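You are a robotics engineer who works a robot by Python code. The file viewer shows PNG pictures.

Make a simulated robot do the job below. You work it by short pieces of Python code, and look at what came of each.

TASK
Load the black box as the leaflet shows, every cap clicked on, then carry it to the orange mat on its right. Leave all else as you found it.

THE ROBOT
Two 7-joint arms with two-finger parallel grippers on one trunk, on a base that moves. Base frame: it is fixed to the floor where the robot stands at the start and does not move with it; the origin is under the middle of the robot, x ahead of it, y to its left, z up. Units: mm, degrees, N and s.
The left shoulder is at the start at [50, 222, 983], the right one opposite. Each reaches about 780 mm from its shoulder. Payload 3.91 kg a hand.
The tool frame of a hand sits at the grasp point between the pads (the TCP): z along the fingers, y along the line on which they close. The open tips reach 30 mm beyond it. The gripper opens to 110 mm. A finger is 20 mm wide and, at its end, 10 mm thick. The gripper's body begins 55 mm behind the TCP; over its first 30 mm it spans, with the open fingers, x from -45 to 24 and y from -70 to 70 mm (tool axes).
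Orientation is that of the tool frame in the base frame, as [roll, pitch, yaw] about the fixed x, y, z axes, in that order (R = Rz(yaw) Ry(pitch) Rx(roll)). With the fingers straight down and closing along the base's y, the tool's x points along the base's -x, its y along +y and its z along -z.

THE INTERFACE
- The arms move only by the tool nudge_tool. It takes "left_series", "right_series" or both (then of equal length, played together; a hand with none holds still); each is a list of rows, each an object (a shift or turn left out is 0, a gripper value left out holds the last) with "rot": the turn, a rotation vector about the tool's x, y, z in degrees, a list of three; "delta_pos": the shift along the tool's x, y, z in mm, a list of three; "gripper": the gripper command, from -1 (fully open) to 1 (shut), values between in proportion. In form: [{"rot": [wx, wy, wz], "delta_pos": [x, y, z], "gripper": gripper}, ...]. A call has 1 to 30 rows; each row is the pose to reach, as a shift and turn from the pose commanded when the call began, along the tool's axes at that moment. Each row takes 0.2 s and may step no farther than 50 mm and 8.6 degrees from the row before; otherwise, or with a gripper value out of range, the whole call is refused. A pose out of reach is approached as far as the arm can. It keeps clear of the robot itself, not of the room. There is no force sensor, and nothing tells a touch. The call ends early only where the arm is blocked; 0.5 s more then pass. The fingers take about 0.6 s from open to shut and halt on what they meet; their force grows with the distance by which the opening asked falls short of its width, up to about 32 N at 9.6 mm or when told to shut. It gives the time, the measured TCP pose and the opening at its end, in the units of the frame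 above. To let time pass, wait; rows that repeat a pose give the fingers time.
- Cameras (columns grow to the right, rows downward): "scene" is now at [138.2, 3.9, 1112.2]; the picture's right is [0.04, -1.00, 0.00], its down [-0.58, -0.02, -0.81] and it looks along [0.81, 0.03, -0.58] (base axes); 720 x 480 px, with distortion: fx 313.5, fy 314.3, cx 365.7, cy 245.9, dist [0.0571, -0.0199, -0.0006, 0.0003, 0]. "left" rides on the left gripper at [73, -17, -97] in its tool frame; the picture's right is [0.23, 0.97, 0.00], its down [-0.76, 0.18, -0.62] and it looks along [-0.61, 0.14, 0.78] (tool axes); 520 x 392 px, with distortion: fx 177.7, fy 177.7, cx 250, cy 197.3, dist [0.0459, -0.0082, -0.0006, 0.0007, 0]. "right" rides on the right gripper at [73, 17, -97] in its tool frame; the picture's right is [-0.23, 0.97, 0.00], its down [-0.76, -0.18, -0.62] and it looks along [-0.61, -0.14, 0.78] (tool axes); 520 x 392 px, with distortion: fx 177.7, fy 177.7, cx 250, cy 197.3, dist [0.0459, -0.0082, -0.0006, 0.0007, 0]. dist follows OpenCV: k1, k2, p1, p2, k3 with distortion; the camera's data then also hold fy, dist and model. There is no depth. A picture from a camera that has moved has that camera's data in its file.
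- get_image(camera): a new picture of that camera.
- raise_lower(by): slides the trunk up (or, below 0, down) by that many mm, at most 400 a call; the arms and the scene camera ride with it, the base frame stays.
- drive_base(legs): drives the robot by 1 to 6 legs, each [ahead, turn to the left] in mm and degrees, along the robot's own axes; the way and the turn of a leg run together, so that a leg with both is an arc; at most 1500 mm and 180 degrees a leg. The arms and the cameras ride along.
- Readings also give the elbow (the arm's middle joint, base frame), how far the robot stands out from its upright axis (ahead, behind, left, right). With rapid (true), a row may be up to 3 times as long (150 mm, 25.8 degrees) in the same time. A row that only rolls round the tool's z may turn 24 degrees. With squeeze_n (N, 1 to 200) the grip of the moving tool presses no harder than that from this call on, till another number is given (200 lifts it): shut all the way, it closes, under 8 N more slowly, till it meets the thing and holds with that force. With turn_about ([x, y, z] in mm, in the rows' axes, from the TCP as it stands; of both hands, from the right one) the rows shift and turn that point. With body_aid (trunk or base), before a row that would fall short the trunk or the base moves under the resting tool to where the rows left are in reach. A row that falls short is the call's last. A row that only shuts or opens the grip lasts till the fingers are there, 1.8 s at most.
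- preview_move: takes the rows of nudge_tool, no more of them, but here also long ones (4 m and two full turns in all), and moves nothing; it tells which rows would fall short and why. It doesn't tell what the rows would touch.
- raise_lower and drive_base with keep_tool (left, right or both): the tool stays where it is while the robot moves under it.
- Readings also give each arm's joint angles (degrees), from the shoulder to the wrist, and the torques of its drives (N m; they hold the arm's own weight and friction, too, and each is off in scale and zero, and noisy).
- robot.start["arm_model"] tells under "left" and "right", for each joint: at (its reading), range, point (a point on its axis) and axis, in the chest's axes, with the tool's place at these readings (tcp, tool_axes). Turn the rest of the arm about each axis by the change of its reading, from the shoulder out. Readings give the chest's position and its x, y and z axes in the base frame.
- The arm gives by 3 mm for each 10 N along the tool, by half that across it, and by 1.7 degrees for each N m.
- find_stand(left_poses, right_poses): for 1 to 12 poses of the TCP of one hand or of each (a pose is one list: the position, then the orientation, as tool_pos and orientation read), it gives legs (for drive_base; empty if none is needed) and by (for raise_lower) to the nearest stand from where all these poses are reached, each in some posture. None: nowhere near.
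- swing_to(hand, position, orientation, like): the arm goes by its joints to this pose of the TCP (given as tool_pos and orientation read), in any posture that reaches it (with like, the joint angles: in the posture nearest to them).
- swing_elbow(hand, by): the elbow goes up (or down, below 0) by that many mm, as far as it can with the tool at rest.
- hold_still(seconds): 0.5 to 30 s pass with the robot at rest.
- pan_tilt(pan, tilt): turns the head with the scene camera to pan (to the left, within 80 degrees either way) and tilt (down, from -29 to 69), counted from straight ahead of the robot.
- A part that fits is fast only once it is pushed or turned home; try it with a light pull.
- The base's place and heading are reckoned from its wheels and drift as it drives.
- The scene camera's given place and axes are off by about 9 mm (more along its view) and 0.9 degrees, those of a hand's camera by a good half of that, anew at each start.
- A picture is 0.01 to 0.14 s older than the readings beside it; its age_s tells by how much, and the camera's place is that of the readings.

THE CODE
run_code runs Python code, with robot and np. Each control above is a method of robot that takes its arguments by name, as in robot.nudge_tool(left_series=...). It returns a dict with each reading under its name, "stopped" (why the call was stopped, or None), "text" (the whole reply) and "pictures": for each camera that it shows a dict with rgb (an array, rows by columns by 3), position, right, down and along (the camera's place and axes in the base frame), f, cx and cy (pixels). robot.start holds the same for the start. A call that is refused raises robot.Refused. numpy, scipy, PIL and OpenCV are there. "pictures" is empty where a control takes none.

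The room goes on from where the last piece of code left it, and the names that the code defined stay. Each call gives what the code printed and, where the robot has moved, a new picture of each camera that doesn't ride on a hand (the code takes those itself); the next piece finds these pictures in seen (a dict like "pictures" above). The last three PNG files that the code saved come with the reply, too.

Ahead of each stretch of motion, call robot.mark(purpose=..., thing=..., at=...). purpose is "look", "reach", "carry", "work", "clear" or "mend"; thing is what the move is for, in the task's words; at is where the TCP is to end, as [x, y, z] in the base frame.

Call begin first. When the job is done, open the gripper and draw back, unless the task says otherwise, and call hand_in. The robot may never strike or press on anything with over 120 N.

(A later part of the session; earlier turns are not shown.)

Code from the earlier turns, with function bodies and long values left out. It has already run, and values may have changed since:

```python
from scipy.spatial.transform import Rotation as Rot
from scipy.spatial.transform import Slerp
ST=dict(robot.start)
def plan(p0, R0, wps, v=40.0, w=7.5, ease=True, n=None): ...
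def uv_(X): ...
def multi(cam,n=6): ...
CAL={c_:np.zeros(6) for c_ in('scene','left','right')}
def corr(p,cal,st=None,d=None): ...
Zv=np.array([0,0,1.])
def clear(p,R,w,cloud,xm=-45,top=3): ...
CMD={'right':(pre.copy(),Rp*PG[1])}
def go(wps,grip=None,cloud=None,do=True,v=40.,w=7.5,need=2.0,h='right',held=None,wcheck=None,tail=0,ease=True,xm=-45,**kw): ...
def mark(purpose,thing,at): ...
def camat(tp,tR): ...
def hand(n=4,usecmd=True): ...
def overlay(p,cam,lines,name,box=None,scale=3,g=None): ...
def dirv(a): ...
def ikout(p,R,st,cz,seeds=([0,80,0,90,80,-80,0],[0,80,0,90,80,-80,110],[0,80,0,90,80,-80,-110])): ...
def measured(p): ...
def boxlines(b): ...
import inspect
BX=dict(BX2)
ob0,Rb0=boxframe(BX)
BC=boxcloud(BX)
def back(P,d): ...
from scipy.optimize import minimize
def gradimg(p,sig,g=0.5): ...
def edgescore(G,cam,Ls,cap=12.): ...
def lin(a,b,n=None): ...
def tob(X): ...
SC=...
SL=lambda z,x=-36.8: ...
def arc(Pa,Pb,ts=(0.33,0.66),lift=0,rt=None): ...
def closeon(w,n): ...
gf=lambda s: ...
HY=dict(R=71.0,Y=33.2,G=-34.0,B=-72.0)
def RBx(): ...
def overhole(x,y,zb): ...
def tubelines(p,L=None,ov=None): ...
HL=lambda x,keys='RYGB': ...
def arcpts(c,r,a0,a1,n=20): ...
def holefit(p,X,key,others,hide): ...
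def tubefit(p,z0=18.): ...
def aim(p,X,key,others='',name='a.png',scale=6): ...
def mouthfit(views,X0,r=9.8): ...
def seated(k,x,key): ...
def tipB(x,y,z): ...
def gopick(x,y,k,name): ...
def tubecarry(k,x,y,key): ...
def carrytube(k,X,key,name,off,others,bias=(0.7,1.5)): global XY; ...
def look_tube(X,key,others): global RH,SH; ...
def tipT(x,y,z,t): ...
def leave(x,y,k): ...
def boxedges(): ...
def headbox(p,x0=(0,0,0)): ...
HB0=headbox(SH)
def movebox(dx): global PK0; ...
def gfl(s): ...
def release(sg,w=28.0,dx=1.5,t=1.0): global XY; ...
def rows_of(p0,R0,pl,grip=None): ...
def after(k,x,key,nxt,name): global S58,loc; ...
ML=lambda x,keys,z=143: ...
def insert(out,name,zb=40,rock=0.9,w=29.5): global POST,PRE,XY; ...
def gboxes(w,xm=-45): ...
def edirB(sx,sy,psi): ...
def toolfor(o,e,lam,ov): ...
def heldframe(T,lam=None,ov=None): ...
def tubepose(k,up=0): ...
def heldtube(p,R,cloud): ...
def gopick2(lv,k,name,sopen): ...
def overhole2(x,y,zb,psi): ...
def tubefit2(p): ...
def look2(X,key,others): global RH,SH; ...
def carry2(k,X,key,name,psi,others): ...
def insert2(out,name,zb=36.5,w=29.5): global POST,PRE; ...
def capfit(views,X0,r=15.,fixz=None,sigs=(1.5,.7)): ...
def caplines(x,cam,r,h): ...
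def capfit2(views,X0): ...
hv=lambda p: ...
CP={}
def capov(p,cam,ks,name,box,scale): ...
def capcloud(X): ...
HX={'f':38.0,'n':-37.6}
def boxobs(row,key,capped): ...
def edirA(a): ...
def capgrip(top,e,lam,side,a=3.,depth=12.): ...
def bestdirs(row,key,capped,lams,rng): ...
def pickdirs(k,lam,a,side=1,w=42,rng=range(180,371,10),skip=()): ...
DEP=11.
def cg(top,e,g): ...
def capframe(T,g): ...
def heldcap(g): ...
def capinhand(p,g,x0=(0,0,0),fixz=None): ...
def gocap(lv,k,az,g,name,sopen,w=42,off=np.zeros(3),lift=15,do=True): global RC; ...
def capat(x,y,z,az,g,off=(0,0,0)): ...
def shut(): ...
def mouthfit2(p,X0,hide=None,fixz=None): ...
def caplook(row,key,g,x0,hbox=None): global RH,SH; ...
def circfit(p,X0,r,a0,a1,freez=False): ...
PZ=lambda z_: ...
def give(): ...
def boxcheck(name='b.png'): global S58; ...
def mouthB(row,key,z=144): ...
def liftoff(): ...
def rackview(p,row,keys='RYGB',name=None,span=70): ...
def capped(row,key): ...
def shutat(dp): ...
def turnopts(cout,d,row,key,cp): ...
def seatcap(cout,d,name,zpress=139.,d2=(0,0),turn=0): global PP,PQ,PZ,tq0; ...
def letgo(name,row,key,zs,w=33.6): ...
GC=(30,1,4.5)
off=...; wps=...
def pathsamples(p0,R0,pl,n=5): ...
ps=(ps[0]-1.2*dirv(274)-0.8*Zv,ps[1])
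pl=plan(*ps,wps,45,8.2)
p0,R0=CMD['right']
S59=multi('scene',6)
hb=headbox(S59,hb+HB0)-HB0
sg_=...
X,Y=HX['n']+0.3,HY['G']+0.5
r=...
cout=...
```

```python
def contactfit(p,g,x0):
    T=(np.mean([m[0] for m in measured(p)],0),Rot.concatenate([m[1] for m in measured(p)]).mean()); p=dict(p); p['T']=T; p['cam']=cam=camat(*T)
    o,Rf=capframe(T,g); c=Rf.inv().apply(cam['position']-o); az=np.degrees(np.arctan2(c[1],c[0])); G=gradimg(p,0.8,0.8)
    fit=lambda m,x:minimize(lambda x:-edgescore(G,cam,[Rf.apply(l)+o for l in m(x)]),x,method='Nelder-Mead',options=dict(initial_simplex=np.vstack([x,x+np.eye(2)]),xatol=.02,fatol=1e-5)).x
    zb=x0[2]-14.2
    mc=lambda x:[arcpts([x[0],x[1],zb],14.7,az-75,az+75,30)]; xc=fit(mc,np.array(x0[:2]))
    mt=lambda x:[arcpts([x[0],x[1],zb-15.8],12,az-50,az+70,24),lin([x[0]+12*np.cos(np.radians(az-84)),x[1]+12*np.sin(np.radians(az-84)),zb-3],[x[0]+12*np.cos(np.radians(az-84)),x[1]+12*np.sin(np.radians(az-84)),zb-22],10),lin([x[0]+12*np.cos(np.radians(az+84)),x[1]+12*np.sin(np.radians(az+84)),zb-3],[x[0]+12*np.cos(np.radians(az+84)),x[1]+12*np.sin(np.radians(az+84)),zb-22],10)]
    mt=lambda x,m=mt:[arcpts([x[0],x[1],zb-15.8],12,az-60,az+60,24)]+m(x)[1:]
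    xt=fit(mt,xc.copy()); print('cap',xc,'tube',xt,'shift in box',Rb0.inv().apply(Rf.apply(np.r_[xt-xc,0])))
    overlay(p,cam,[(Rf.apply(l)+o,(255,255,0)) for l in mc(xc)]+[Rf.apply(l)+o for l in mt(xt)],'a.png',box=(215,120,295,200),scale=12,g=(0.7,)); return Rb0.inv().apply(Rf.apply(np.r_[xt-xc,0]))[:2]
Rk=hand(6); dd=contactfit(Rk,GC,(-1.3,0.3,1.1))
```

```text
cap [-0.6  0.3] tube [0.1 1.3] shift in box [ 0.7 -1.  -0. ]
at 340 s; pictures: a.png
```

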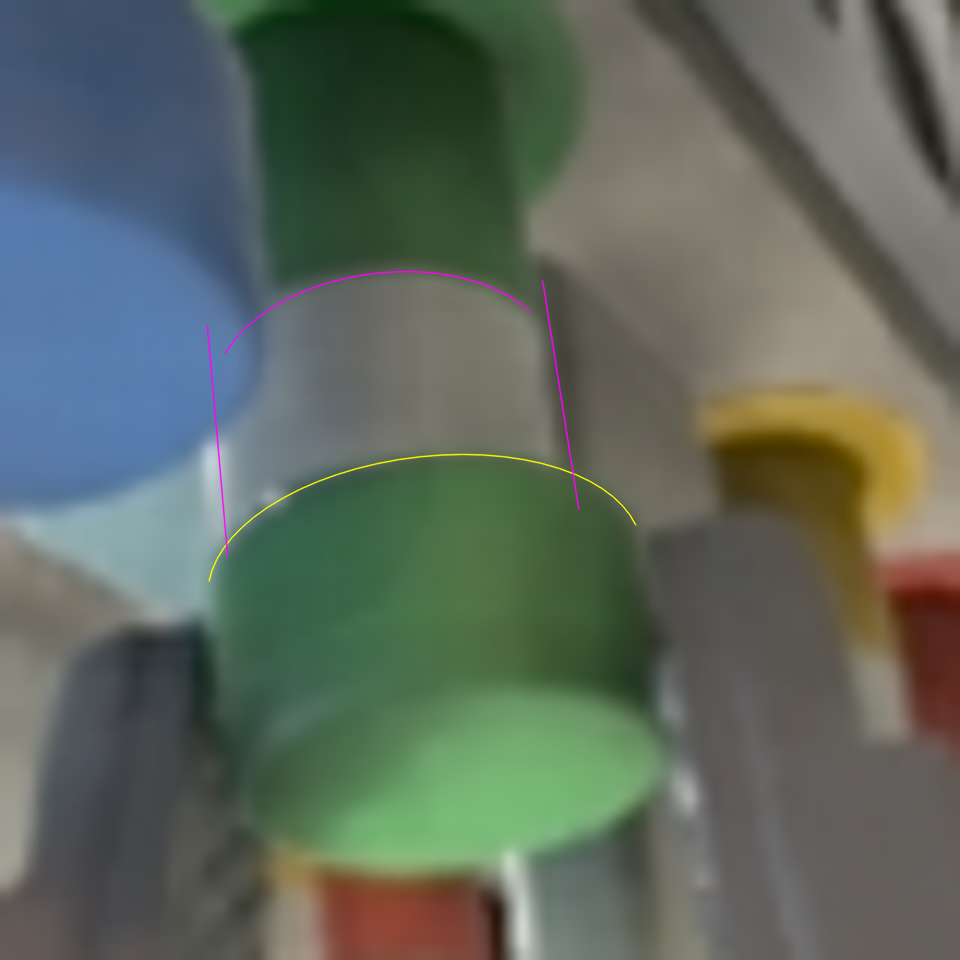

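```python
mark('mend','green cap',PZ(147.5)[0])
p0,R0=CMD['right']; sh=Rb0.apply([1.5,-1.5,0])
r=go([(p0+[0,0,11],R0,8),(p0+sh+[0,0,13.5],R0,5),(p0+sh+[0,0,11.5],R0,4)],ease=False)
def nearlook(row,key,g,xc,zm=None):
    global RH
    p=RH=hand(6); cam=p['cam']; o,Rf=capframe(p['T'],g); c=Rf.inv().apply(cam['position']-o); az=np.degrees(np.arctan2(c[1],c[0])); da=np.degrees(np.arccos(12/np.hypot(c[0],c[1])))
    def fit(m,x):
        for sg in(1.1,.7):
            G=gradimg(p,sg,0.8); x=minimize(lambda x:-edgescore(G,cam,[Rf.apply(l)+o for l in m(x)]),x,method='Nelder-Mead',options=dict(initial_simplex=np.vstack([x,x+np.eye(2)*sg]),xatol=.02,fatol=1e-5)).x
        return x
    zb=xc[2]-14.2; mc=lambda x:[arcpts([x[0],x[1],zb],14.7,az-75,az+75,30)]; xb=fit(mc,np.array(xc[:2]))
    M0=Rf.inv().apply(mouthB(row,key,zm or 144)-o); zt=M0[2]
    side=lambda x,a,z0,z1:lin([x[0]+11.9*np.cos(np.radians(a)),x[1]+11.9*np.sin(np.radians(a)),z0],[x[0]+11.9*np.cos(np.radians(a)),x[1]+11.9*np.sin(np.radians(a)),z1],12)
    mt=lambda x:[arcpts([x[0],x[1],zt-15],12,az-55,az+55,20),side(x,az+da,zt-1,zt-14),side(x,az-da,zt-1,zt-14)]
    xt=fit(mt,xb.copy()); d=Rb0.inv().apply(Rf.apply(np.r_[xt-xb,0]))[:2]; C=o+Rf.apply(np.r_[xb,xc[2]])
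    print('cap',np.round(xb,1),'tube',np.round(xt,1),'gap',round(zb-zt,1),'shift',np.round(d,1),'err',np.mean([Rb0.inv().apply(m[0]-CMD['right'][0]) for m in measured(p)],0))
    overlay(p,cam,[(Rf.apply(l)+o,(255,255,0)) for l in mc(xb)]+[Rf.apply(l)+o for l in mt(xt)],'a.png',box=(215,115,295,200),scale=11,g=(0.7,)); return d,C,None,np.r_[xb,xc[2]]
cout=nearlook('n','G',GC,(-0.7,0.4,1.1),zm=144.5)
```

```text
err [0.2 1.  0.6] 0.4 w 28.7 q [ 16.7  41.6 -33.8 124.   38.7 -78.6  14.6] cz 1238.2
cap [ 0.9 -0.5] tube [-1.3 -1. ] gap 4.5 shift [0.5 2.2] err [-0.   0.3  0.7]
at 341 s; pictures: scene, a.png
```

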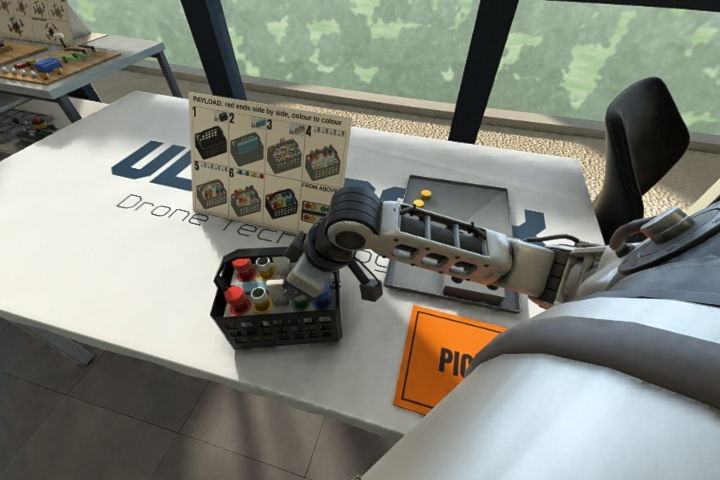

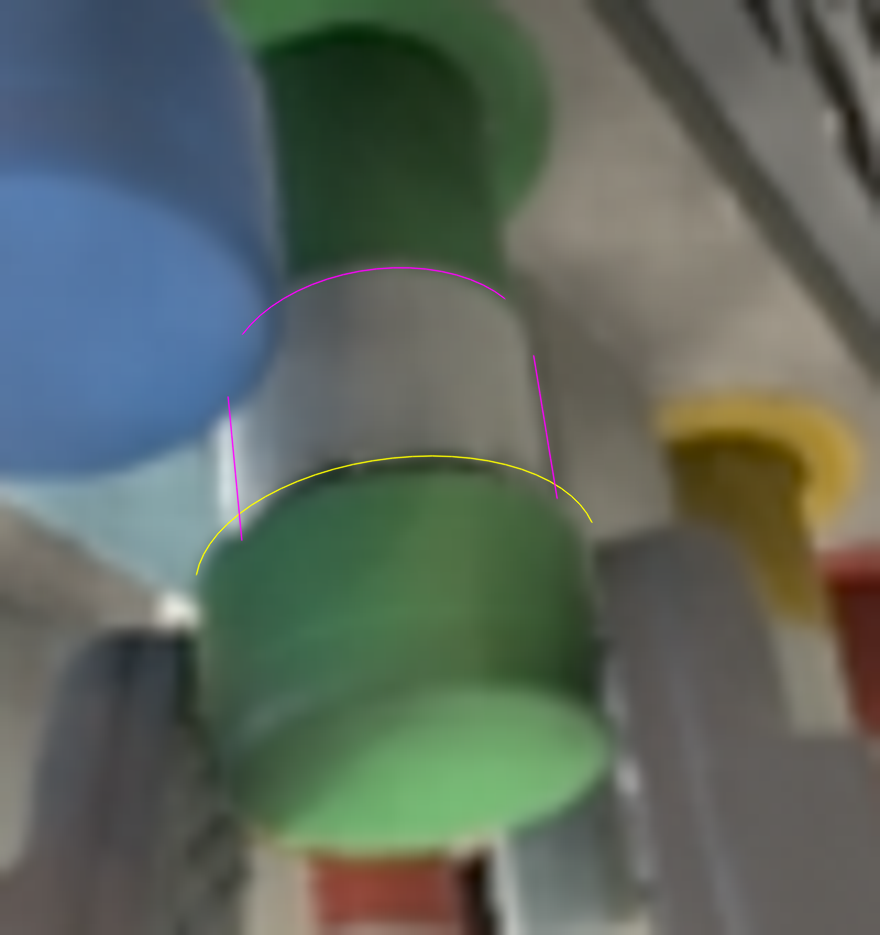

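```python
s3=inspect.getsource(seatcap).replace("[(*P1(164),7),(*P1(152),4)]","([(*P1(164),7)] if zc>168 else [(*P1(zc-1.5),3)])+[(*P1(153),4)]"); exec(s3)
xc_=np.array([-0.7,0.4,1.1]); o,Rf=capframe(RH['T'],GC); cout=(None,o+Rf.apply(xc_),None,xc_); print(tob(cout[1]))
zs=seatcap(cout,(0,0.3),'green cap',zpress=139.5,d2=(-2.2,0.3))
```

```text
[-34.3 -35.5 163.2]
clear (3.8, 'fin-', 'handle', np.float64(0.44)) arm 112 jm 21
err [ 0.4 -0.8 -0.6] 0.4 w 28.7 q [ 15.7  41.5 -34.3 122.8  37.7 -76.8  14. ] cz 1238.2
   give [ 0.4 -0.6 -0.1] F [0.3 1.5 0.2] w 28.7
err [0.6 0.2 9.3] 1.0 w 28.7 q [ 14.7  41.3 -34.7 122.7  36.1 -75.2  14. ] cz 1237.1
   give [0.2 0.4 8.7] F [ 2.6  1.6 13.1] w 28.7
cap top at 148.2
err [-0.1  0.3  0.1] 0.3 w 28.7 q [ 15.8  41.3 -34.5 123.5  37.4 -77.4  14.6] cz 1236.9
at 345 s; pictures: scene, a.png
```

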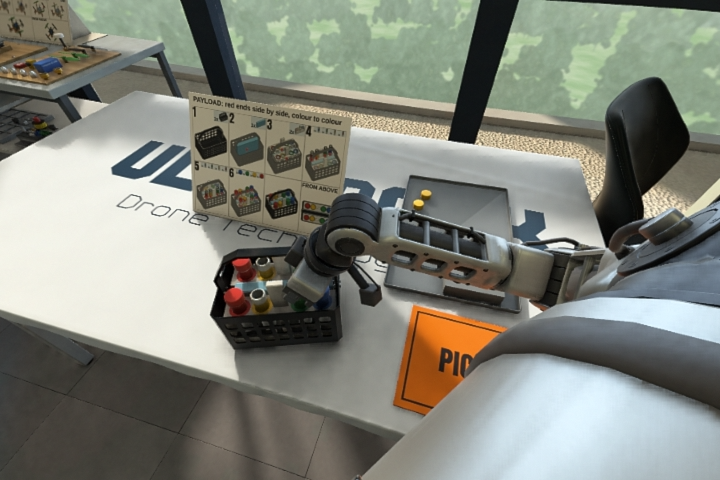

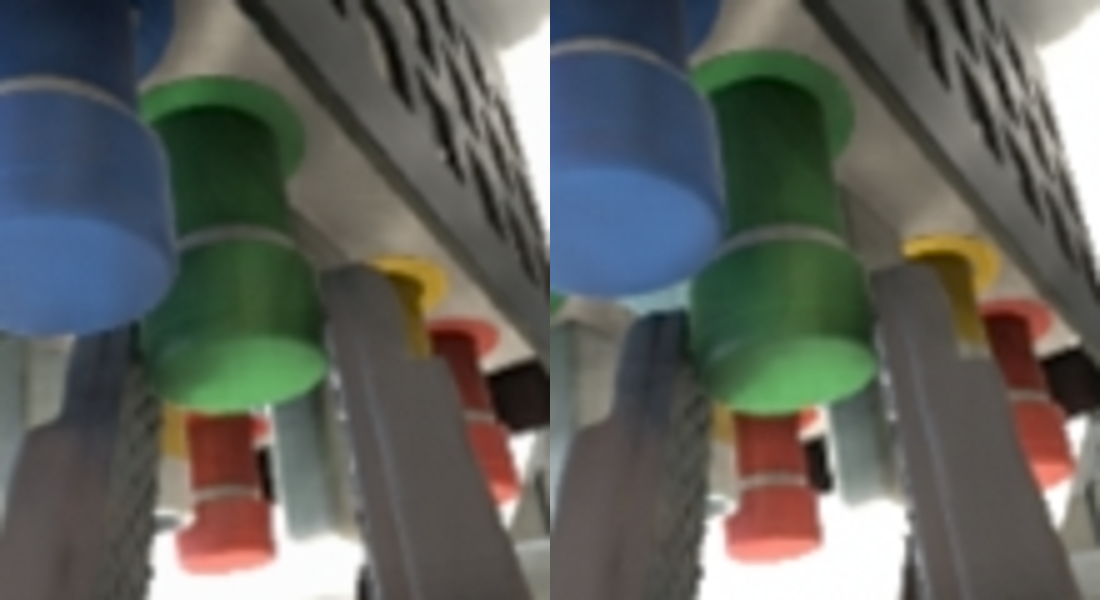

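```python
lv=letgo('green cap','n','G',zs); G0=GC; GC=(30,1,5.5)
lv+=[capat(-46,-95,218,248,G0),capat(-15,-160,215,252,G0)]
cx=gocap(lv,'g2',272,GC,'green cap',3.6,w=42,lift=8)
boxcheck()
```

```text
err [0.  0.9 0.6] 0.5 w 28.7 q [ 15.2  41.2 -34.8 122.8  36.6 -76.3  14.2] cz 1237.0
width 33.2
clear (np.float64(-0.2), 'tip-', 'handle', np.float64(2.18)) arm 111 jm 9
NOT RUN
box moved [ 0.1 -0.   0.1]
{'x': 707.6, 'y': 349.9, 'z': 750.9, 'yaw': -0.1}
at 346 s; pictures: scene, b.png
```

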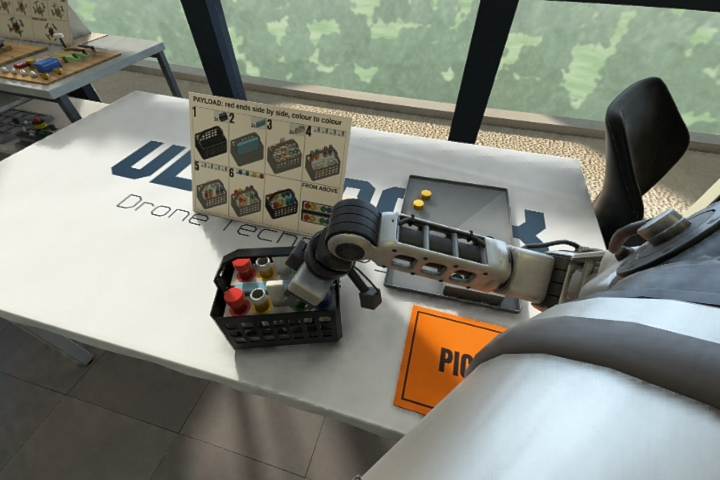

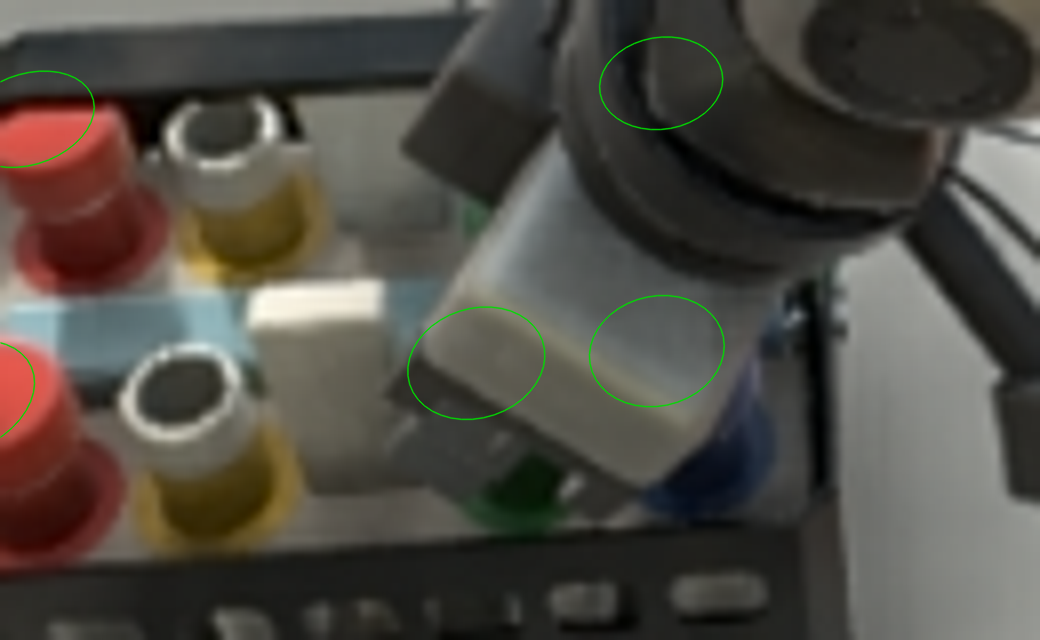

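```python
import inspect
import dis,io,contextlib
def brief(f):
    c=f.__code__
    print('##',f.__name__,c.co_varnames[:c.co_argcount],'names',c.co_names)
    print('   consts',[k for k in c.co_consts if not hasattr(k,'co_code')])
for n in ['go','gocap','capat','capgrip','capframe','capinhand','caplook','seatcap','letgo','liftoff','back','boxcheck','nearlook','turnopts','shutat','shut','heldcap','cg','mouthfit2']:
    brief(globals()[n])
```

```text
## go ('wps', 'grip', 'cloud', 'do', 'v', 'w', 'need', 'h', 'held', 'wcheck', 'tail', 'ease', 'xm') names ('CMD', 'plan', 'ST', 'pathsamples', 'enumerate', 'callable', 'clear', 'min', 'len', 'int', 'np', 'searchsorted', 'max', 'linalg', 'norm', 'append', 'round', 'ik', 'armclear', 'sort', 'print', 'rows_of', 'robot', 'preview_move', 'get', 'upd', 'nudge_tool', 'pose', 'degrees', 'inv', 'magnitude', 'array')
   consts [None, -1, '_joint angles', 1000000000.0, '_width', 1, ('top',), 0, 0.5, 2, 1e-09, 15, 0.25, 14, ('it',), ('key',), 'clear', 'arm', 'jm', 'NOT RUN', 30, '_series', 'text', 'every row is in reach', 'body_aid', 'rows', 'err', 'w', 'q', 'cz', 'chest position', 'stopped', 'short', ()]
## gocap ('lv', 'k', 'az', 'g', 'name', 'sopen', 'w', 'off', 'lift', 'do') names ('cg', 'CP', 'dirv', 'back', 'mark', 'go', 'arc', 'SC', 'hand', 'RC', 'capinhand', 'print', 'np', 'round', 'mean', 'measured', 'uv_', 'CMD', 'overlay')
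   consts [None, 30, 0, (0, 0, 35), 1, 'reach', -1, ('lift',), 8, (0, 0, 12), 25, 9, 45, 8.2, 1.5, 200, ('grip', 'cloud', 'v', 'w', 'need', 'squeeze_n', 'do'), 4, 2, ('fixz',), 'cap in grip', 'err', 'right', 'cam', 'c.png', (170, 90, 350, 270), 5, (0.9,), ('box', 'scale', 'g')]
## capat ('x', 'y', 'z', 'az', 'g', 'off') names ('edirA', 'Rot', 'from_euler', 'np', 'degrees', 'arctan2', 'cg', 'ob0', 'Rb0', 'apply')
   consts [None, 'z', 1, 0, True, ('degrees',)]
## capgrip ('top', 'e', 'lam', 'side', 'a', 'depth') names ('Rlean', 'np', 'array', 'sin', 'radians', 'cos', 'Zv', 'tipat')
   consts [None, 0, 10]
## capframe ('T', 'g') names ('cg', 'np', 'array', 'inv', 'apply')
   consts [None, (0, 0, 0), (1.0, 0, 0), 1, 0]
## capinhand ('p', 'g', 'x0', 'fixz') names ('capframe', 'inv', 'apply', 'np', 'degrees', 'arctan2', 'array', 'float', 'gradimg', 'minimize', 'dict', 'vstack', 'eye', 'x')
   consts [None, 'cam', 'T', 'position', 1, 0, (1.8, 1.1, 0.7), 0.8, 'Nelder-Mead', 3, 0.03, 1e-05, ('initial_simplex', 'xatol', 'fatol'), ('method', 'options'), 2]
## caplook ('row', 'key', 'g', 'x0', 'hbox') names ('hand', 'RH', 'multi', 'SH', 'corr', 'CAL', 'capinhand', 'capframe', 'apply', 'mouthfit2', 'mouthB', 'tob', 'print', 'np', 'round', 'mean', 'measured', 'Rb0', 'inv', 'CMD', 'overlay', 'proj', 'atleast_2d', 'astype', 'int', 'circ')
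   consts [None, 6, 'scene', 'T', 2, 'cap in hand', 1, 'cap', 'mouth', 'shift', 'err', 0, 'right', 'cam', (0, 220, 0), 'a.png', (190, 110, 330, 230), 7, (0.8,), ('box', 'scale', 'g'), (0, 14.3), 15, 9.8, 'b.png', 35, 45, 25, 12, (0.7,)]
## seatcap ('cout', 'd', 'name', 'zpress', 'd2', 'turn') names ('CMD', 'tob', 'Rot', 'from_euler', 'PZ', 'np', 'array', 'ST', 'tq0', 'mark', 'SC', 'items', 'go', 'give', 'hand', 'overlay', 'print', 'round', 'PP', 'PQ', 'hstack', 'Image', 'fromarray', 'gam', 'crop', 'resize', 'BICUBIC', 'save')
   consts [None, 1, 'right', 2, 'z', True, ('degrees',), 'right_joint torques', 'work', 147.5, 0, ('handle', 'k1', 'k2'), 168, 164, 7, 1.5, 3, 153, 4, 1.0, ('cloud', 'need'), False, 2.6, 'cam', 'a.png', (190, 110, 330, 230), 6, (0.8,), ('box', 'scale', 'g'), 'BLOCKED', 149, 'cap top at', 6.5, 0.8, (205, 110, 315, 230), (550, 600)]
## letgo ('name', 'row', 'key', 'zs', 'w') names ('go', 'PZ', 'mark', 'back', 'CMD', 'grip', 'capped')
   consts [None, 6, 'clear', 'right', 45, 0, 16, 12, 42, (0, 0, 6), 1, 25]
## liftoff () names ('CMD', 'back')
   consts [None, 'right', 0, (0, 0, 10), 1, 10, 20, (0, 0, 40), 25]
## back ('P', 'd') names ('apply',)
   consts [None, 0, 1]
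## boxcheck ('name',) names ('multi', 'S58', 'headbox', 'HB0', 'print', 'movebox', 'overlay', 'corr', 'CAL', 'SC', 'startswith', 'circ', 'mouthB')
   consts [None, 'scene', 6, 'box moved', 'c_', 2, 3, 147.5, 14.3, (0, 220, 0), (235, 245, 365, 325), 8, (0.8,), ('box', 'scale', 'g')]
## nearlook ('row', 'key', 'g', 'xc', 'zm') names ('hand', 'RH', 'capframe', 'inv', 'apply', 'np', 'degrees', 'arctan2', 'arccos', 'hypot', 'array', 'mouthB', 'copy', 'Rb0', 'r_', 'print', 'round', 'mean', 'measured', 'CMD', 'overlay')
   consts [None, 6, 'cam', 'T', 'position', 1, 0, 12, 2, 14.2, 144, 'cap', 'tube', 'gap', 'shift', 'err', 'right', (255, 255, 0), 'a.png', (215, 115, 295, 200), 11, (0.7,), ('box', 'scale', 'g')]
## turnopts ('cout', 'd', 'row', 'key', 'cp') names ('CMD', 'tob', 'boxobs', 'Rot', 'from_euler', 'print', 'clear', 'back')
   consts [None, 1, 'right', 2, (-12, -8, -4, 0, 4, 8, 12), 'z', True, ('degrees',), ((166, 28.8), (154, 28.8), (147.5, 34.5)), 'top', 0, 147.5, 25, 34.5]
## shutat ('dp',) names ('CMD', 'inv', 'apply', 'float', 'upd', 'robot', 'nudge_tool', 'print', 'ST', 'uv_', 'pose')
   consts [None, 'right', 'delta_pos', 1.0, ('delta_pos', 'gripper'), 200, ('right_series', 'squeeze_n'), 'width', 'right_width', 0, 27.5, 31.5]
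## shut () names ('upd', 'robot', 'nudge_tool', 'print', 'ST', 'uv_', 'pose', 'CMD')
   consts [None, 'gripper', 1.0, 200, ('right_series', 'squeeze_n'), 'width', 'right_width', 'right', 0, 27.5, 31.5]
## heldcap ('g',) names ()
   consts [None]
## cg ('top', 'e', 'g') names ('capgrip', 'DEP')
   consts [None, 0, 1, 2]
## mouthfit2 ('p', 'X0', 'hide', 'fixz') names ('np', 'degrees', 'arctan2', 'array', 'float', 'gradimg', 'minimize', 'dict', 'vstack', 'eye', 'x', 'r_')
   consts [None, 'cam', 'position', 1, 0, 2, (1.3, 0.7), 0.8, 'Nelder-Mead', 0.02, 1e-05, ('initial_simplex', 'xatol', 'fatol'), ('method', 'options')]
at 346 s; pictures: none, as the robot has not moved
```

```python
P0=CMD['right']
print('now',tob(P0[0]) if True else '')
for wp in lv: print(tob(wp[0]), wp[2:] )
lv2=[lv[0],lv[1],back(P0,68)+(20,) if False else (back(P0,66)[0]+np.array([0,0,8]),P0[1],22),capat(-52,-105,222,248,G0),lv[3]]
for wp in lv2: print(tob(wp[0]), wp[2:] )
cx=gocap(lv2,'g2',272,GC,'green cap',4.6,w=42,lift=8,do=False)
```

```text
now [-41.9 -45.9 166.7]
[-45.1 -53.2 180.6] (12,)
[-50.4 -65.  209.1] (25,)
[ -50.4 -105.2  238. ] ()
[ -18.8 -170.5  235. ] ()
[-45.1 -53.2 180.6] (12,)
[-50.4 -65.  209.1] (25,)
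[-55.3 -76.  231.9] (22,)
[ -56.2 -115.3  242. ] ()
[ -18.8 -170.5  235. ] ()
clear (1.4, 'tip-', 'c_nG', np.float64(0.18)) arm 111 jm 7
NOT RUN
at 346 s; pictures: none, as the robot has not moved
```

```python
keep=SC.pop('c_nG')
try:
    cx=gocap(lv2,'g2',272,GC,'green cap',4.6,w=42,lift=8,do=False)
finally:
    SC['c_nG']=keep
print(GC,G0,DEP)
```

```text
clear (3.7, 'tip+', 't_G2', np.float64(0.18)) arm 111 jm 7
rows 18 every row is in reach
(30, 1, 5.5) (30, 1, 4.5) 11.0
at 346 s; pictures: scene
```

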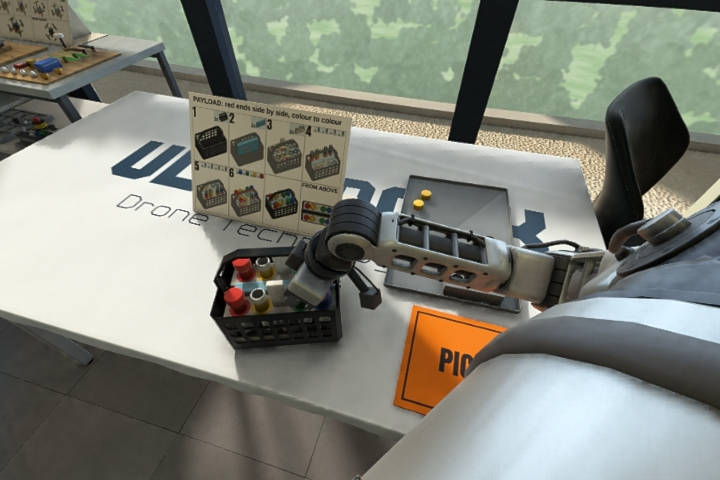

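```python
keep=SC.pop('c_nG')
try:
    cx=gocap(lv2,'g2',272,GC,'green cap',4.6,w=42,lift=8)
finally:
    SC['c_nG']=keep
print(cx)
boxcheck()
```

```text
clear (3.7, 'tip+', 't_G2', np.float64(0.18)) arm 111 jm 7
err [-1.1 -0.9 -0.8] 0.2 w 42.4 q [ 28.   44.8 -16.9  38.7  81.3 -60.1 -75.4] cz 1237.3
cap in grip [-5.3 -0.3  0.3] err [-0.2 -0.5 -0.3]
[-5.3 -0.3  0.3]
box moved [-0.1 -0.2 -0.3]
{'x': 707.5, 'y': 349.7, 'z': 750.9, 'yaw': -0.4}
at 350 s; pictures: scene, c.png, b.png
```

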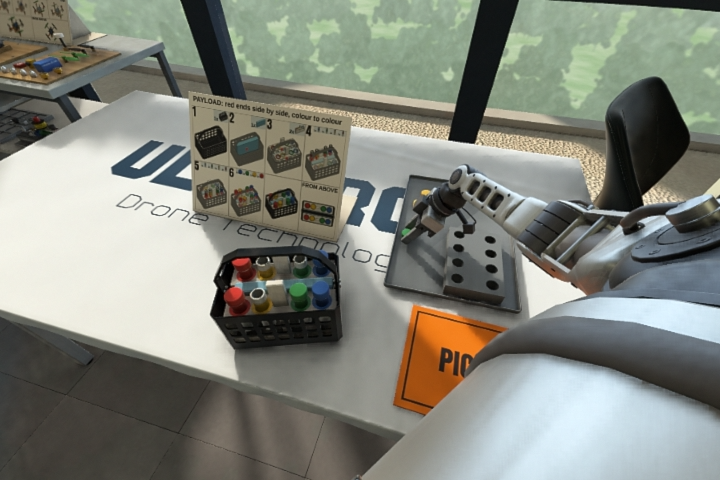

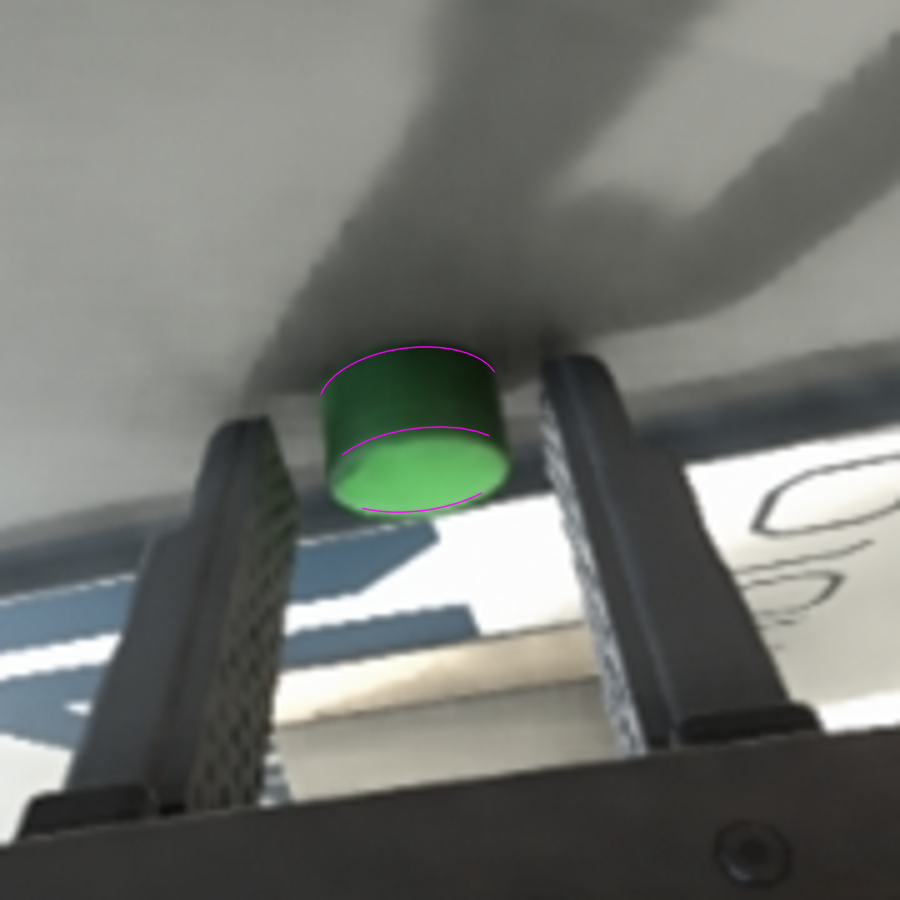

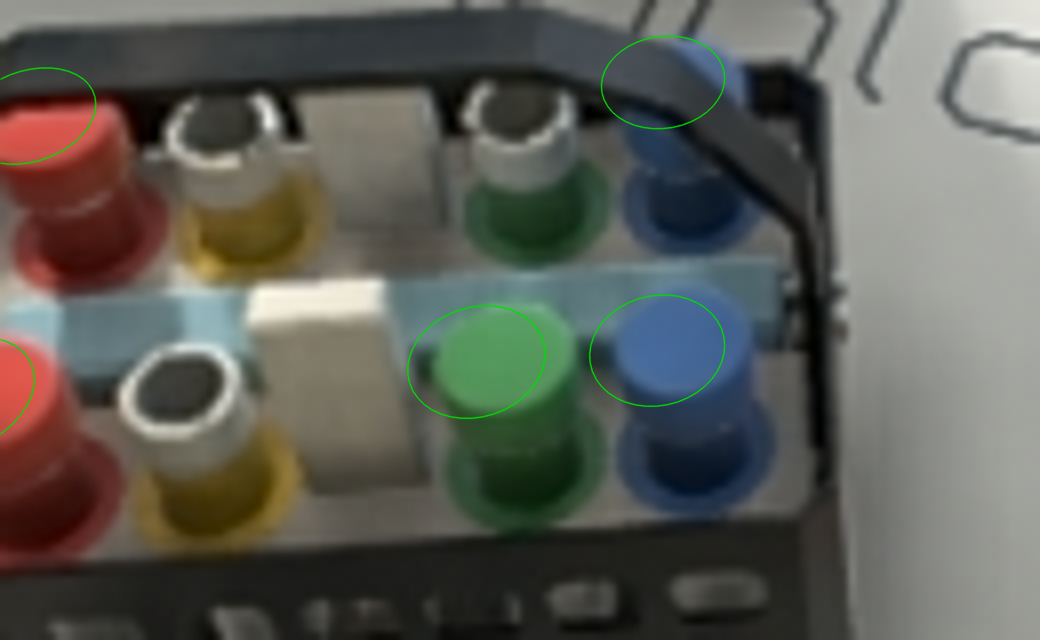

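```python
def padpoly(g):
    p,R=cg(np.zeros(3),np.array([1.,0,0]),g)
    return [ (p+R.apply([x,0,z]))[[0,2]].round(1) for x,z in ((-10,30),(10,30),(10,10),(-10,10))], R.as_matrix().round(2)
for g in [GC,G0,(30,1,2.5),(26,-1,2.5)]:
    print(g,padpoly(g))
dis.dis(shutat)
```

```text
(30, 1, 5.5) ([array([-13.4,  -1. ]), array([  3.9, -11. ]), array([13.9,  6.3]), array([-3.4, 16.3])], array([[ 0.9,  0. , -0.5],
       [ 0. , -1. , -0. ],
       [-0.5,  0. , -0.9]]))
(30, 1, 4.5) ([array([-12.6,  -1. ]), array([  4.8, -11. ]), array([14.8,  6.3]), array([-2.6, 16.3])], array([[ 0.9,  0. , -0.5],
       [ 0. , -1. , -0. ],
       [-0.5,  0. , -0.9]]))
(30, 1, 2.5) ([array([-10.8,  -1. ]), array([  6.5, -11. ]), array([16.5,  6.3]), array([-0.8, 16.3])], array([[ 0.9,  0. , -0.5],
       [ 0. , -1. , -0. ],
       [-0.5,  0. , -0.9]]))
(26, -1, 2.5) ([array([  6.7, -11. ]), array([-11.2,  -2.2]), array([-2.5, 15.7]), array([15.5,  7. ])], array([[-0.9,  0. , -0.4],
       [ 0. ,  1. ,  0. ],
       [ 0.4, -0. , -0.9]]))
   1           RESUME                   0

   2           LOAD_GLOBAL              0 (CMD)
               LOAD_CONST               1 ('right')
               BINARY_SUBSCR
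               UNPACK_SEQUENCE          2
               STORE_FAST_STORE_FAST   18 (p0, R0)
               LOAD_FAST                2 (R0)
               LOAD_ATTR                3 (inv + NULL|self)
               CALL                     0
               LOAD_ATTR                5 (apply + NULL|self)
               LOAD_FAST                0 (dp)
               CALL                     1
               GET_ITER
               LOAD_FAST_AND_CLEAR      3 (x)
               SWAP                     2
       L1:     BUILD_LIST               0
               SWAP                     2
               GET_ITER
       L2:     FOR_ITER                14 (to L3)
               STORE_FAST               3 (x)
               LOAD_GLOBAL              7 (float + NULL)
               LOAD_FAST                3 (x)
               CALL                     1
               LIST_APPEND              2
               JUMP_BACKWARD           16 (to L2)
       L3:     END_FOR
               POP_TOP
       L4:     STORE_FAST               4 (l)
               STORE_FAST               3 (x)

   3           LOAD_GLOBAL              9 (upd + NULL)
               LOAD_GLOBAL             10 (robot)
               LOAD_ATTR               13 (nudge_tool + NULL|self)
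               LOAD_CONST               2 ('delta_pos')
               LOAD_FAST                4 (l)
               BUILD_MAP                1
               LOAD_FAST                4 (l)
               LOAD_CONST               3 (1.0)
               LOAD_CONST               4 (('delta_pos', 'gripper'))
               BUILD_CONST_KEY_MAP      2
               BUILD_LIST               2
               LOAD_CONST               5 (200)
               LOAD_CONST               6 (('right_series', 'squeeze_n'))
               CALL_KW                  2
               CALL                     1
               STORE_FAST_LOAD_FAST    81 (r, p0)
               LOAD_FAST                0 (dp)
               BINARY_OP                0 (+)
               LOAD_FAST                2 (R0)
               BUILD_TUPLE              2
               LOAD_GLOBAL              0 (CMD)
               LOAD_CONST               1 ('right')
               STORE_SUBSCR
               LOAD_GLOBAL             15 (print + NULL)
               LOAD_CONST               7 ('width')
               LOAD_GLOBAL             16 (ST)
               LOAD_CONST               8 ('right_width')
               BINARY_SUBSCR
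               LOAD_GLOBAL             19 (uv_ + NULL)
               LOAD_GLOBAL             21 (pose + NULL)
               LOAD_CONST               1 ('right')
               CALL                     1
               LOAD_CONST               9 (0)
               BINARY_SUBSCR
               LOAD_GLOBAL              0 (CMD)
               LOAD_CONST               1 ('right')
               BINARY_SUBSCR
               LOAD_CONST               9 (0)
               BINARY_SUBSCR
               BINARY_OP               10 (-)
               CALL                     1
               CALL                     3
               POP_TOP
               LOAD_CONST              10 (27.5)
               LOAD_GLOBAL             16 (ST)
               LOAD_CONST               8 ('right_width')
               BINARY_SUBSCR
               SWAP                     2
               COPY                     2
               COMPARE_OP               2 (<)
               COPY                     1
               TO_BOOL
               POP_JUMP_IF_FALSE        5 (to L5)
               POP_TOP
               LOAD_CONST              11 (31.5)
               COMPARE_OP               2 (<)
               RETURN_VALUE
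       L5:     SWAP                     2
               POP_TOP
               RETURN_VALUE

  --   L6:     SWAP                     2
               POP_TOP

   2           SWAP                     2
               STORE_FAST               3 (x)
               RERAISE                  0
ExceptionTable:
  L1 to L4 -> L6 [2]
at 350 s; pictures: none, as the robot has not moved
```

```python
mark('reach','green cap',CMD['right'][0]-2.7*dirv(272))
ok=shutat(-2.7*dirv(272))
print(ok)
RC=hand(4)
out=capinhand(RC,GC,(-2.6,0,0.5),2 if False else None)
print(type(out), out if not isinstance(out,tuple) else out[0])
```

```text
width 28.3 [-0.6 -0.2 -0.3]
True
<class 'tuple'> [-1.   0.5  1.3]
at 351 s; pictures: scene
```

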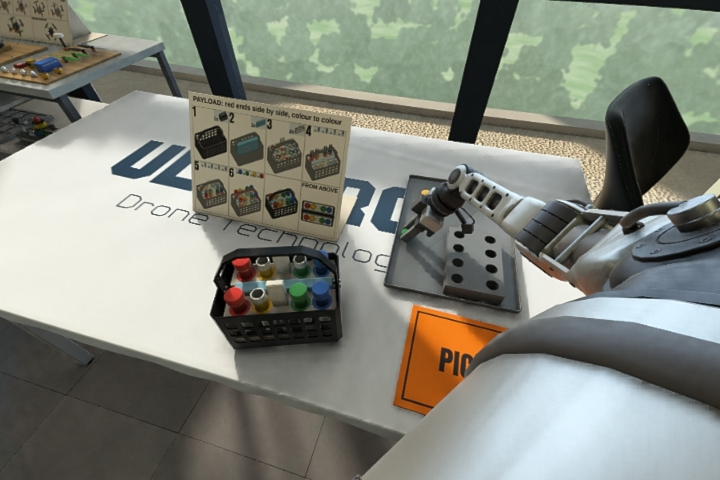

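```python
print([type(o) for o in out], out[1] if np.isscalar(out[1]) else '')
o2=capinhand(RC,GC,(-2.6,0,0.5),0.8)
print(o2[0])
def showcap(p,o,name='c.png'):
    overlay(p,o[1],name,box=(170,90,350,270),scale=5,g=0.9)
try:
    dis.dis(gocap)
except Exception as e: print(e)
```

```text
LIST_EXTEND              1
               BINARY_OP                0 (+)
               LOAD_DEREF              17 (P)
               LOAD_CONST               5 (1)
               BINARY_SUBSCR
               BUILD_TUPLE              2
               STORE_FAST              11 (pre)

  27           LOAD_FAST                9 (do)
               TO_BOOL
               POP_JUMP_IF_FALSE       16 (to L1)
               LOAD_GLOBAL              9 (mark + NULL)
               LOAD_CONST               6 ('reach')
               LOAD_FAST                4 (name)
               LOAD_DEREF              17 (P)
               LOAD_CONST               3 (0)
               BINARY_SUBSCR
               CALL                     3
               POP_TOP

  28   L1:     LOAD_GLOBAL             11 (go + NULL)
               LOAD_FAST                0 (lv)
               LOAD_GLOBAL             13 (arc + NULL)
               LOAD_FAST                0 (lv)
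               LOAD_CONST               7 (-1)
               BINARY_SUBSCR
               LOAD_FAST_LOAD_FAST    184 (pre, lift)
               LOAD_CONST               8 (('lift',))
               CALL_KW                  3
               BINARY_OP                0 (+)
               LOAD_FAST               11 (pre)
               LOAD_GLOBAL              7 (back + NULL)
               LOAD_DEREF              17 (P)
               LOAD_CONST               9 (8)
               CALL                     2
               LOAD_CONST               3 (0)
               BINARY_SUBSCR
               BUILD_LIST               0
               LOAD_CONST              10 ((0, 0, 12))
               LIST_EXTEND              1
               BINARY_OP                0 (+)
               LOAD_DEREF              17 (P)
               LOAD_CONST               5 (1)
               BINARY_SUBSCR
               LOAD_CONST              11 (25)
               BUILD_TUPLE              3
               BUILD_LIST               0
               LOAD_DEREF              17 (P)
               LIST_EXTEND              1
               LOAD_CONST              12 (9)
               LIST_APPEND              1
               CALL_INTRINSIC_1         6 (INTRINSIC_LIST_TO_TUPLE)
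               BUILD_LIST               3
               BINARY_OP                0 (+)
               LOAD_FAST                5 (sopen)
               LOAD_FAST                6 (w)
               BUILD_TUPLE              2
               LOAD_CONST              13 (<code object <lambda> at 0x7f5aae513130, file "code152", line 28>)
               MAKE_FUNCTION
               SET_FUNCTION_ATTRIBUTE   8 (closure)
               LOAD_GLOBAL             14 (SC)
               LOAD_CONST              14 (45)
               LOAD_CONST              15 (8.2)
               LOAD_CONST              16 (1.5)
               LOAD_CONST              17 (200)
               LOAD_FAST                9 (do)
               LOAD_CONST              18 (('grip', 'cloud', 'v', 'w', 'need', 'squeeze_n', 'do'))
               CALL_KW                  8
               STORE_FAST              12 (r)

  29           LOAD_FAST               12 (r)
               TO_BOOL
               POP_JUMP_IF_FALSE      159 (to L6)

  31           LOAD_GLOBAL             17 (hand + NULL)
               LOAD_CONST              19 (4)
               CALL                     1
               COPY                     1
               STORE_FAST              13 (p)
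               STORE_GLOBAL             9 (RC)
               LOAD_GLOBAL             21 (capinhand + NULL)
               LOAD_FAST_LOAD_FAST    211 (p, g)
               LOAD_GLOBAL              2 (CP)
               LOAD_FAST                1 (k)
               BINARY_SUBSCR
               LOAD_CONST              20 (2)
               BINARY_SUBSCR
               LOAD_CONST              21 (('fixz',))
               CALL_KW                  3
               UNPACK_SEQUENCE          2
               STORE_FAST_STORE_FAST  239 (x, Ls)
               LOAD_GLOBAL             23 (print + NULL)
               LOAD_CONST              22 ('cap in grip')
               LOAD_GLOBAL             24 (np)
               LOAD_ATTR               27 (round + NULL|self)
               LOAD_FAST               14 (x)
               LOAD_CONST               5 (1)
               CALL                     2
               LOAD_CONST              23 ('err')
               LOAD_GLOBAL             24 (np)
               LOAD_ATTR               29 (mean + NULL|self)
               LOAD_GLOBAL             31 (measured + NULL)
               LOAD_FAST               13 (p)
               CALL                     1
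               GET_ITER
               LOAD_FAST_AND_CLEAR     16 (m)
               SWAP                     2
       L2:     BUILD_LIST               0
               SWAP                     2
               GET_ITER
       L3:     FOR_ITER                30 (to L4)
               STORE_FAST              16 (m)
               LOAD_GLOBAL             33 (uv_ + NULL)
               LOAD_FAST               16 (m)
               LOAD_CONST               3 (0)
               BINARY_SUBSCR
               LOAD_GLOBAL             34 (CMD)
               LOAD_CONST              24 ('right')
               BINARY_SUBSCR
               LOAD_CONST               3 (0)
               BINARY_SUBSCR
               BINARY_OP               10 (-)
               CALL                     1
               LIST_APPEND              2
               JUMP_BACKWARD           32 (to L3)
       L4:     END_FOR
               POP_TOP
       L5:     SWAP                     2
               STORE_FAST              16 (m)
               LOAD_CONST               3 (0)
               CALL                     2
               CALL                     4
               POP_TOP

  32           LOAD_GLOBAL             37 (overlay + NULL)
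               LOAD_FAST_LOAD_FAST    221 (p, p)
               LOAD_CONST              25 ('cam')
               BINARY_SUBSCR
               LOAD_FAST               15 (Ls)
               LOAD_CONST              26 ('c.png')
               LOAD_CONST              27 ((170, 90, 350, 270))
               LOAD_CONST              28 (5)
               LOAD_CONST              29 ((0.9,))
               LOAD_CONST              30 (('box', 'scale', 'g'))
               CALL_KW                  7
               POP_TOP
               LOAD_FAST               14 (x)
               RETURN_VALUE

  29   L6:     RETURN_CONST             0 (None)

  --   L7:     SWAP                     2
               POP_TOP

  31           SWAP                     2
               STORE_FAST              16 (m)
               RERAISE                  0
ExceptionTable:
  L2 to L5 -> L7 [9]

Disassembly of <code object <lambda> at 0x7f5aae40e790, file "code152", line 26>:
  --           COPY_FREE_VARS           1

  26           RESUME                   0
               LOAD_DEREF               1 (P)
               LOAD_CONST               1 (0)
               BINARY_SUBSCR
               LOAD_CONST               1 (0)
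               LOAD_CONST               1 (0)
               LOAD_FAST                0 (d)
               BUILD_LIST               3
               BINARY_OP                0 (+)
               LOAD_DEREF               1 (P)
               LOAD_CONST               2 (1)
               BINARY_SUBSCR
               BUILD_TUPLE              2
               RETURN_VALUE

Disassembly of <code object <lambda> at 0x7f5aae513130, file "code152", line 28>:
  --           COPY_FREE_VARS           2

  28           RESUME                   0
               LOAD_FAST                0 (s)
               LOAD_DEREF               1 (sopen)
               COMPARE_OP              18 (bool(<))
               POP_JUMP_IF_FALSE        2 (to L1)
               LOAD_CONST               0 (None)
               RETURN_VALUE
       L1:     LOAD_DEREF               2 (w)
               RETURN_VALUE
at 351 s; pictures: none, as the robot has not moved
```

```python
x,Ls=capinhand(RC,GC,(-2.6,0,0.5),CP['g2'][2]); print(x)
overlay(RC,RC['cam'],Ls,'c.png',box=(170,90,350,270),scale=5,g=(0.9))  if False else overlay(RC,RC['cam'],Ls,'c.png',box=(170,90,350,270),scale=5,g=0.9)
print(list(SC.keys()))
print(HX,HY)
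print(tob(CMD['right'][0]))
```

```text
[-2.8  0.6  0.2]
Traceback (most recent call last):
  File "code192", line 3, in <module>
    overlay(RC,RC['cam'],Ls,'c.png',box=(170,90,350,270),scale=5,g=(0.9))  if False else overlay(RC,RC['cam'],Ls,'c.png',box=(170,90,350,270),scale=5,g=0.9)
                                                                                         ~~~~~~~^^^^^^^^^^^^^^^^^^^^^^^^^^^^^^^^^^^^^^^^^^^^^^^^^^^^^^^^^^^^
  File "code32", line 14, in overlay
    img=p['rgb'] if g is None else gam(p,*g)
                                   ~~~^^^^^^
TypeError: Value after * must be an iterable, not float
at 351 s; pictures: none, as the robot has not moved
```

```python
overlay(RC,RC['cam'],Ls,'c.png',box=(170,90,350,270),scale=5,g=(0.9,))
print(list(SC.keys()))
print(HX,HY)
print(tob(CMD['right'][0]))
off=np.array([-2.6,0,0.6])
Pf=capat(38,-34,147.5,294,GC,off)
print(tob(Pf[0]))
for az in (280,285,290,294,298,304,310):
  for z in (176.5,147.5):
    P=capat(38,-34,z,az,GC,off)
    print(az,z,clear(P[0],P[1],28.5 if z>150 else 33.6,{k:v for k,v in SC.items() if k not in('cap_g2',)}), ikout(P[0],P[1],ST,1237.3) )
```

```text
['handle', 'rim', 'pack', 'leaf', 'k1', 'k2', 'block', 't_R1', 't_Y1', 't_G1', 't_B1', 't_R2', 't_Y2', 't_G2', 't_B2', 'trim', 'cap_g2', 'cap_y1', 'cap_y2', 'c_nR', 'c_fR', 'c_fB', 'c_nB', 'c_nG']
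{'f': 38.0, 'n': -37.6} {'R': 71.0, 'Y': 33.2, 'G': -34.0, 'B': -72.0}
[ 210.6 -295.9   36.1]
[ 43.2 -45.7 166.9]
Traceback (most recent call last):
  File "code193", line 12, in <module>
    print(az,z,clear(P[0],P[1],28.5 if z>150 else 33.6,{k:v for k,v in SC.items() if k not in('cap_g2',)}), ikout(P[0],P[1],ST,1237.3) )
                                                                                                            ~~~~~^^^^^^^^^^^^^^^^^^^^^
  File "code66", line 7, in ikout
    o=[ik('right',p,R,s,st,cz,it=45) for s in seeds]; o=[a for a in o if a[1]<0.5]
       ~~^^^^^^^^^^^^^^^^^^^^^^^^^^^
  File "code14", line 13, in ik
    x,y,hd=stand if stand is not None else ST['robot x, y, heading']; cz=cz or ST['chest position'][2]
    ^^^^^^
ValueError: too many values to unpack (expected 3)
at 351 s; pictures: c.png
```

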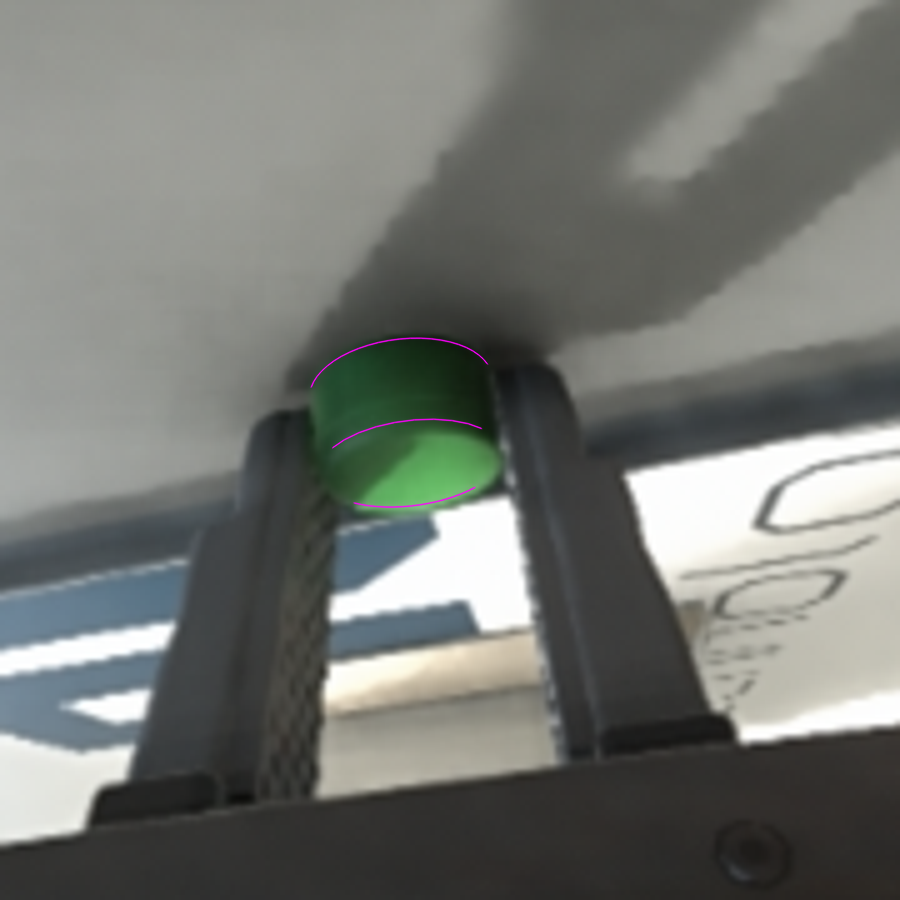

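```python
SC.pop('cap_g2',None); GH=GC
for az in (280,285,290,294,298,304,310):
  for z in (176.5,147.5):
    P=capat(38,-34,z,az,GC,off)
    print(az,z,clear(P[0],P[1],28.5 if z>150 else 33.6,SC), ikout(P[0],P[1],None,1237.3) )
```

```text
280 176.5 [(1.8, 'fin+', 'handle'), (7.0, 'tip+', 'handle'), (10.5, 'tip-', 'k1')] ([39, 49, -44, 98, 77, -72, -35], 43, [599, 212, 1086])
280 147.5 [(-0.4, 'car+', 'handle'), (1.8, 'fin+', 'handle'), (4.8, 'tip+', 't_G1')] ([36, 47, -44, 95, 75, -69, -37], 46, [592, 212, 1075])
285 176.5 [(2.8, 'fin+', 'handle'), (7.5, 'tip+', 'handle'), (9.0, 'tip-', 'k1')] ([40, 48, -44, 96, 79, -74, -41], 41, [599, 218, 1087])
285 147.5 [(1.4, 'car+', 'handle'), (3.8, 'fin+', 'handle'), (4.8, 'tip+', 't_G1')] ([37, 46, -44, 93, 77, -71, -44], 44, [592, 218, 1075])
290 176.5 [(3.9, 'fin+', 'handle'), (7.5, 'tip-', 'k1'), (8.2, 'tip+', 'handle')] ([41, 46, -43, 93, 80, -77, -48], 38, [597, 226, 1083])
290 147.5 [(4.0, 'car+', 'handle'), (4.0, 'tip+', 'c_fB'), (4.9, 'tip+', 't_G1')] ([37, 44, -42, 90, 78, -75, -50], 40, [588, 226, 1069])
294 176.5 [(4.9, 'fin+', 'handle'), (6.3, 'tip-', 'k1'), (8.9, 'tip+', 'handle')] ([42, 46, -44, 91, 82, -78, -52], 37, [598, 231, 1087])
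294 147.5 [(2.9, 'tip+', 'c_fB'), (4.9, 'tip+', 't_G1'), (4.9, 'tip-', 't_G1')] ([39, 44, -43, 88, 80, -76, -55], 39, [590, 231, 1072])
298 176.5 [(5.1, 'tip-', 'k1'), (5.8, 'fin+', 'handle'), (9.7, 'tip+', 'handle')] ([44, 45, -46, 89, 84, -79, -57], 36, [600, 237, 1090])
298 147.5 [(1.8, 'tip+', 'c_fB'), (4.8, 'tip+', 't_G1'), (4.8, 'tip-', 't_G1')] ([41, 43, -45, 86, 82, -78, -60], 37, [591, 238, 1076])
304 176.5 [(3.5, 'tip-', 'k1'), (7.3, 'fin+', 'handle'), (10.8, 'tip+', 'handle')] ([47, 45, -49, 86, 87, -81, -64], 34, [602, 246, 1096])
304 147.5 [(0.1, 'tip+', 'c_fB'), (4.4, 'tip-', 'k1'), (4.8, 'tip+', 't_G1')] ([44, 43, -47, 83, 85, -80, -66], 35, [594, 247, 1081])
310 176.5 [(2.3, 'tip-', 'k1'), (9.0, 'fin+', 'handle'), (12.2, 'tip+', 'handle')] ([50, 44, -52, 82, 90, -83, -70], 32, [604, 256, 1103])
310 147.5 [(-1.8, 'tip+', 'c_fB'), (2.5, 'tip-', 'k1'), (4.9, 'tip+', 't_G1')] ([47, 42, -50, 79, 87, -82, -73], 33, [596, 258, 1087])
at 351 s; pictures: none, as the robot has not moved
```

```python
wps=liftoff()+[capat(140,-220,170,264,GC,off),capat(85,-125,205,286,GC,off),capat(58,-68,196,294,GC,off)+(30,),capat(45,-46,184,294,GC,off)+(15,),capat(39,-34.5,176.5,294,GC,off)+(8,)]
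r=go(wps,cloud=SC,held=heldcap(GC),v=45,w=8.2,need=3,do=False)
```

```text
clear (5.9, 'fin+', 'handle', np.float64(7.0)) arm 115 jm 31
rows 16 every row is in reach
at 351 s; pictures: scene
```

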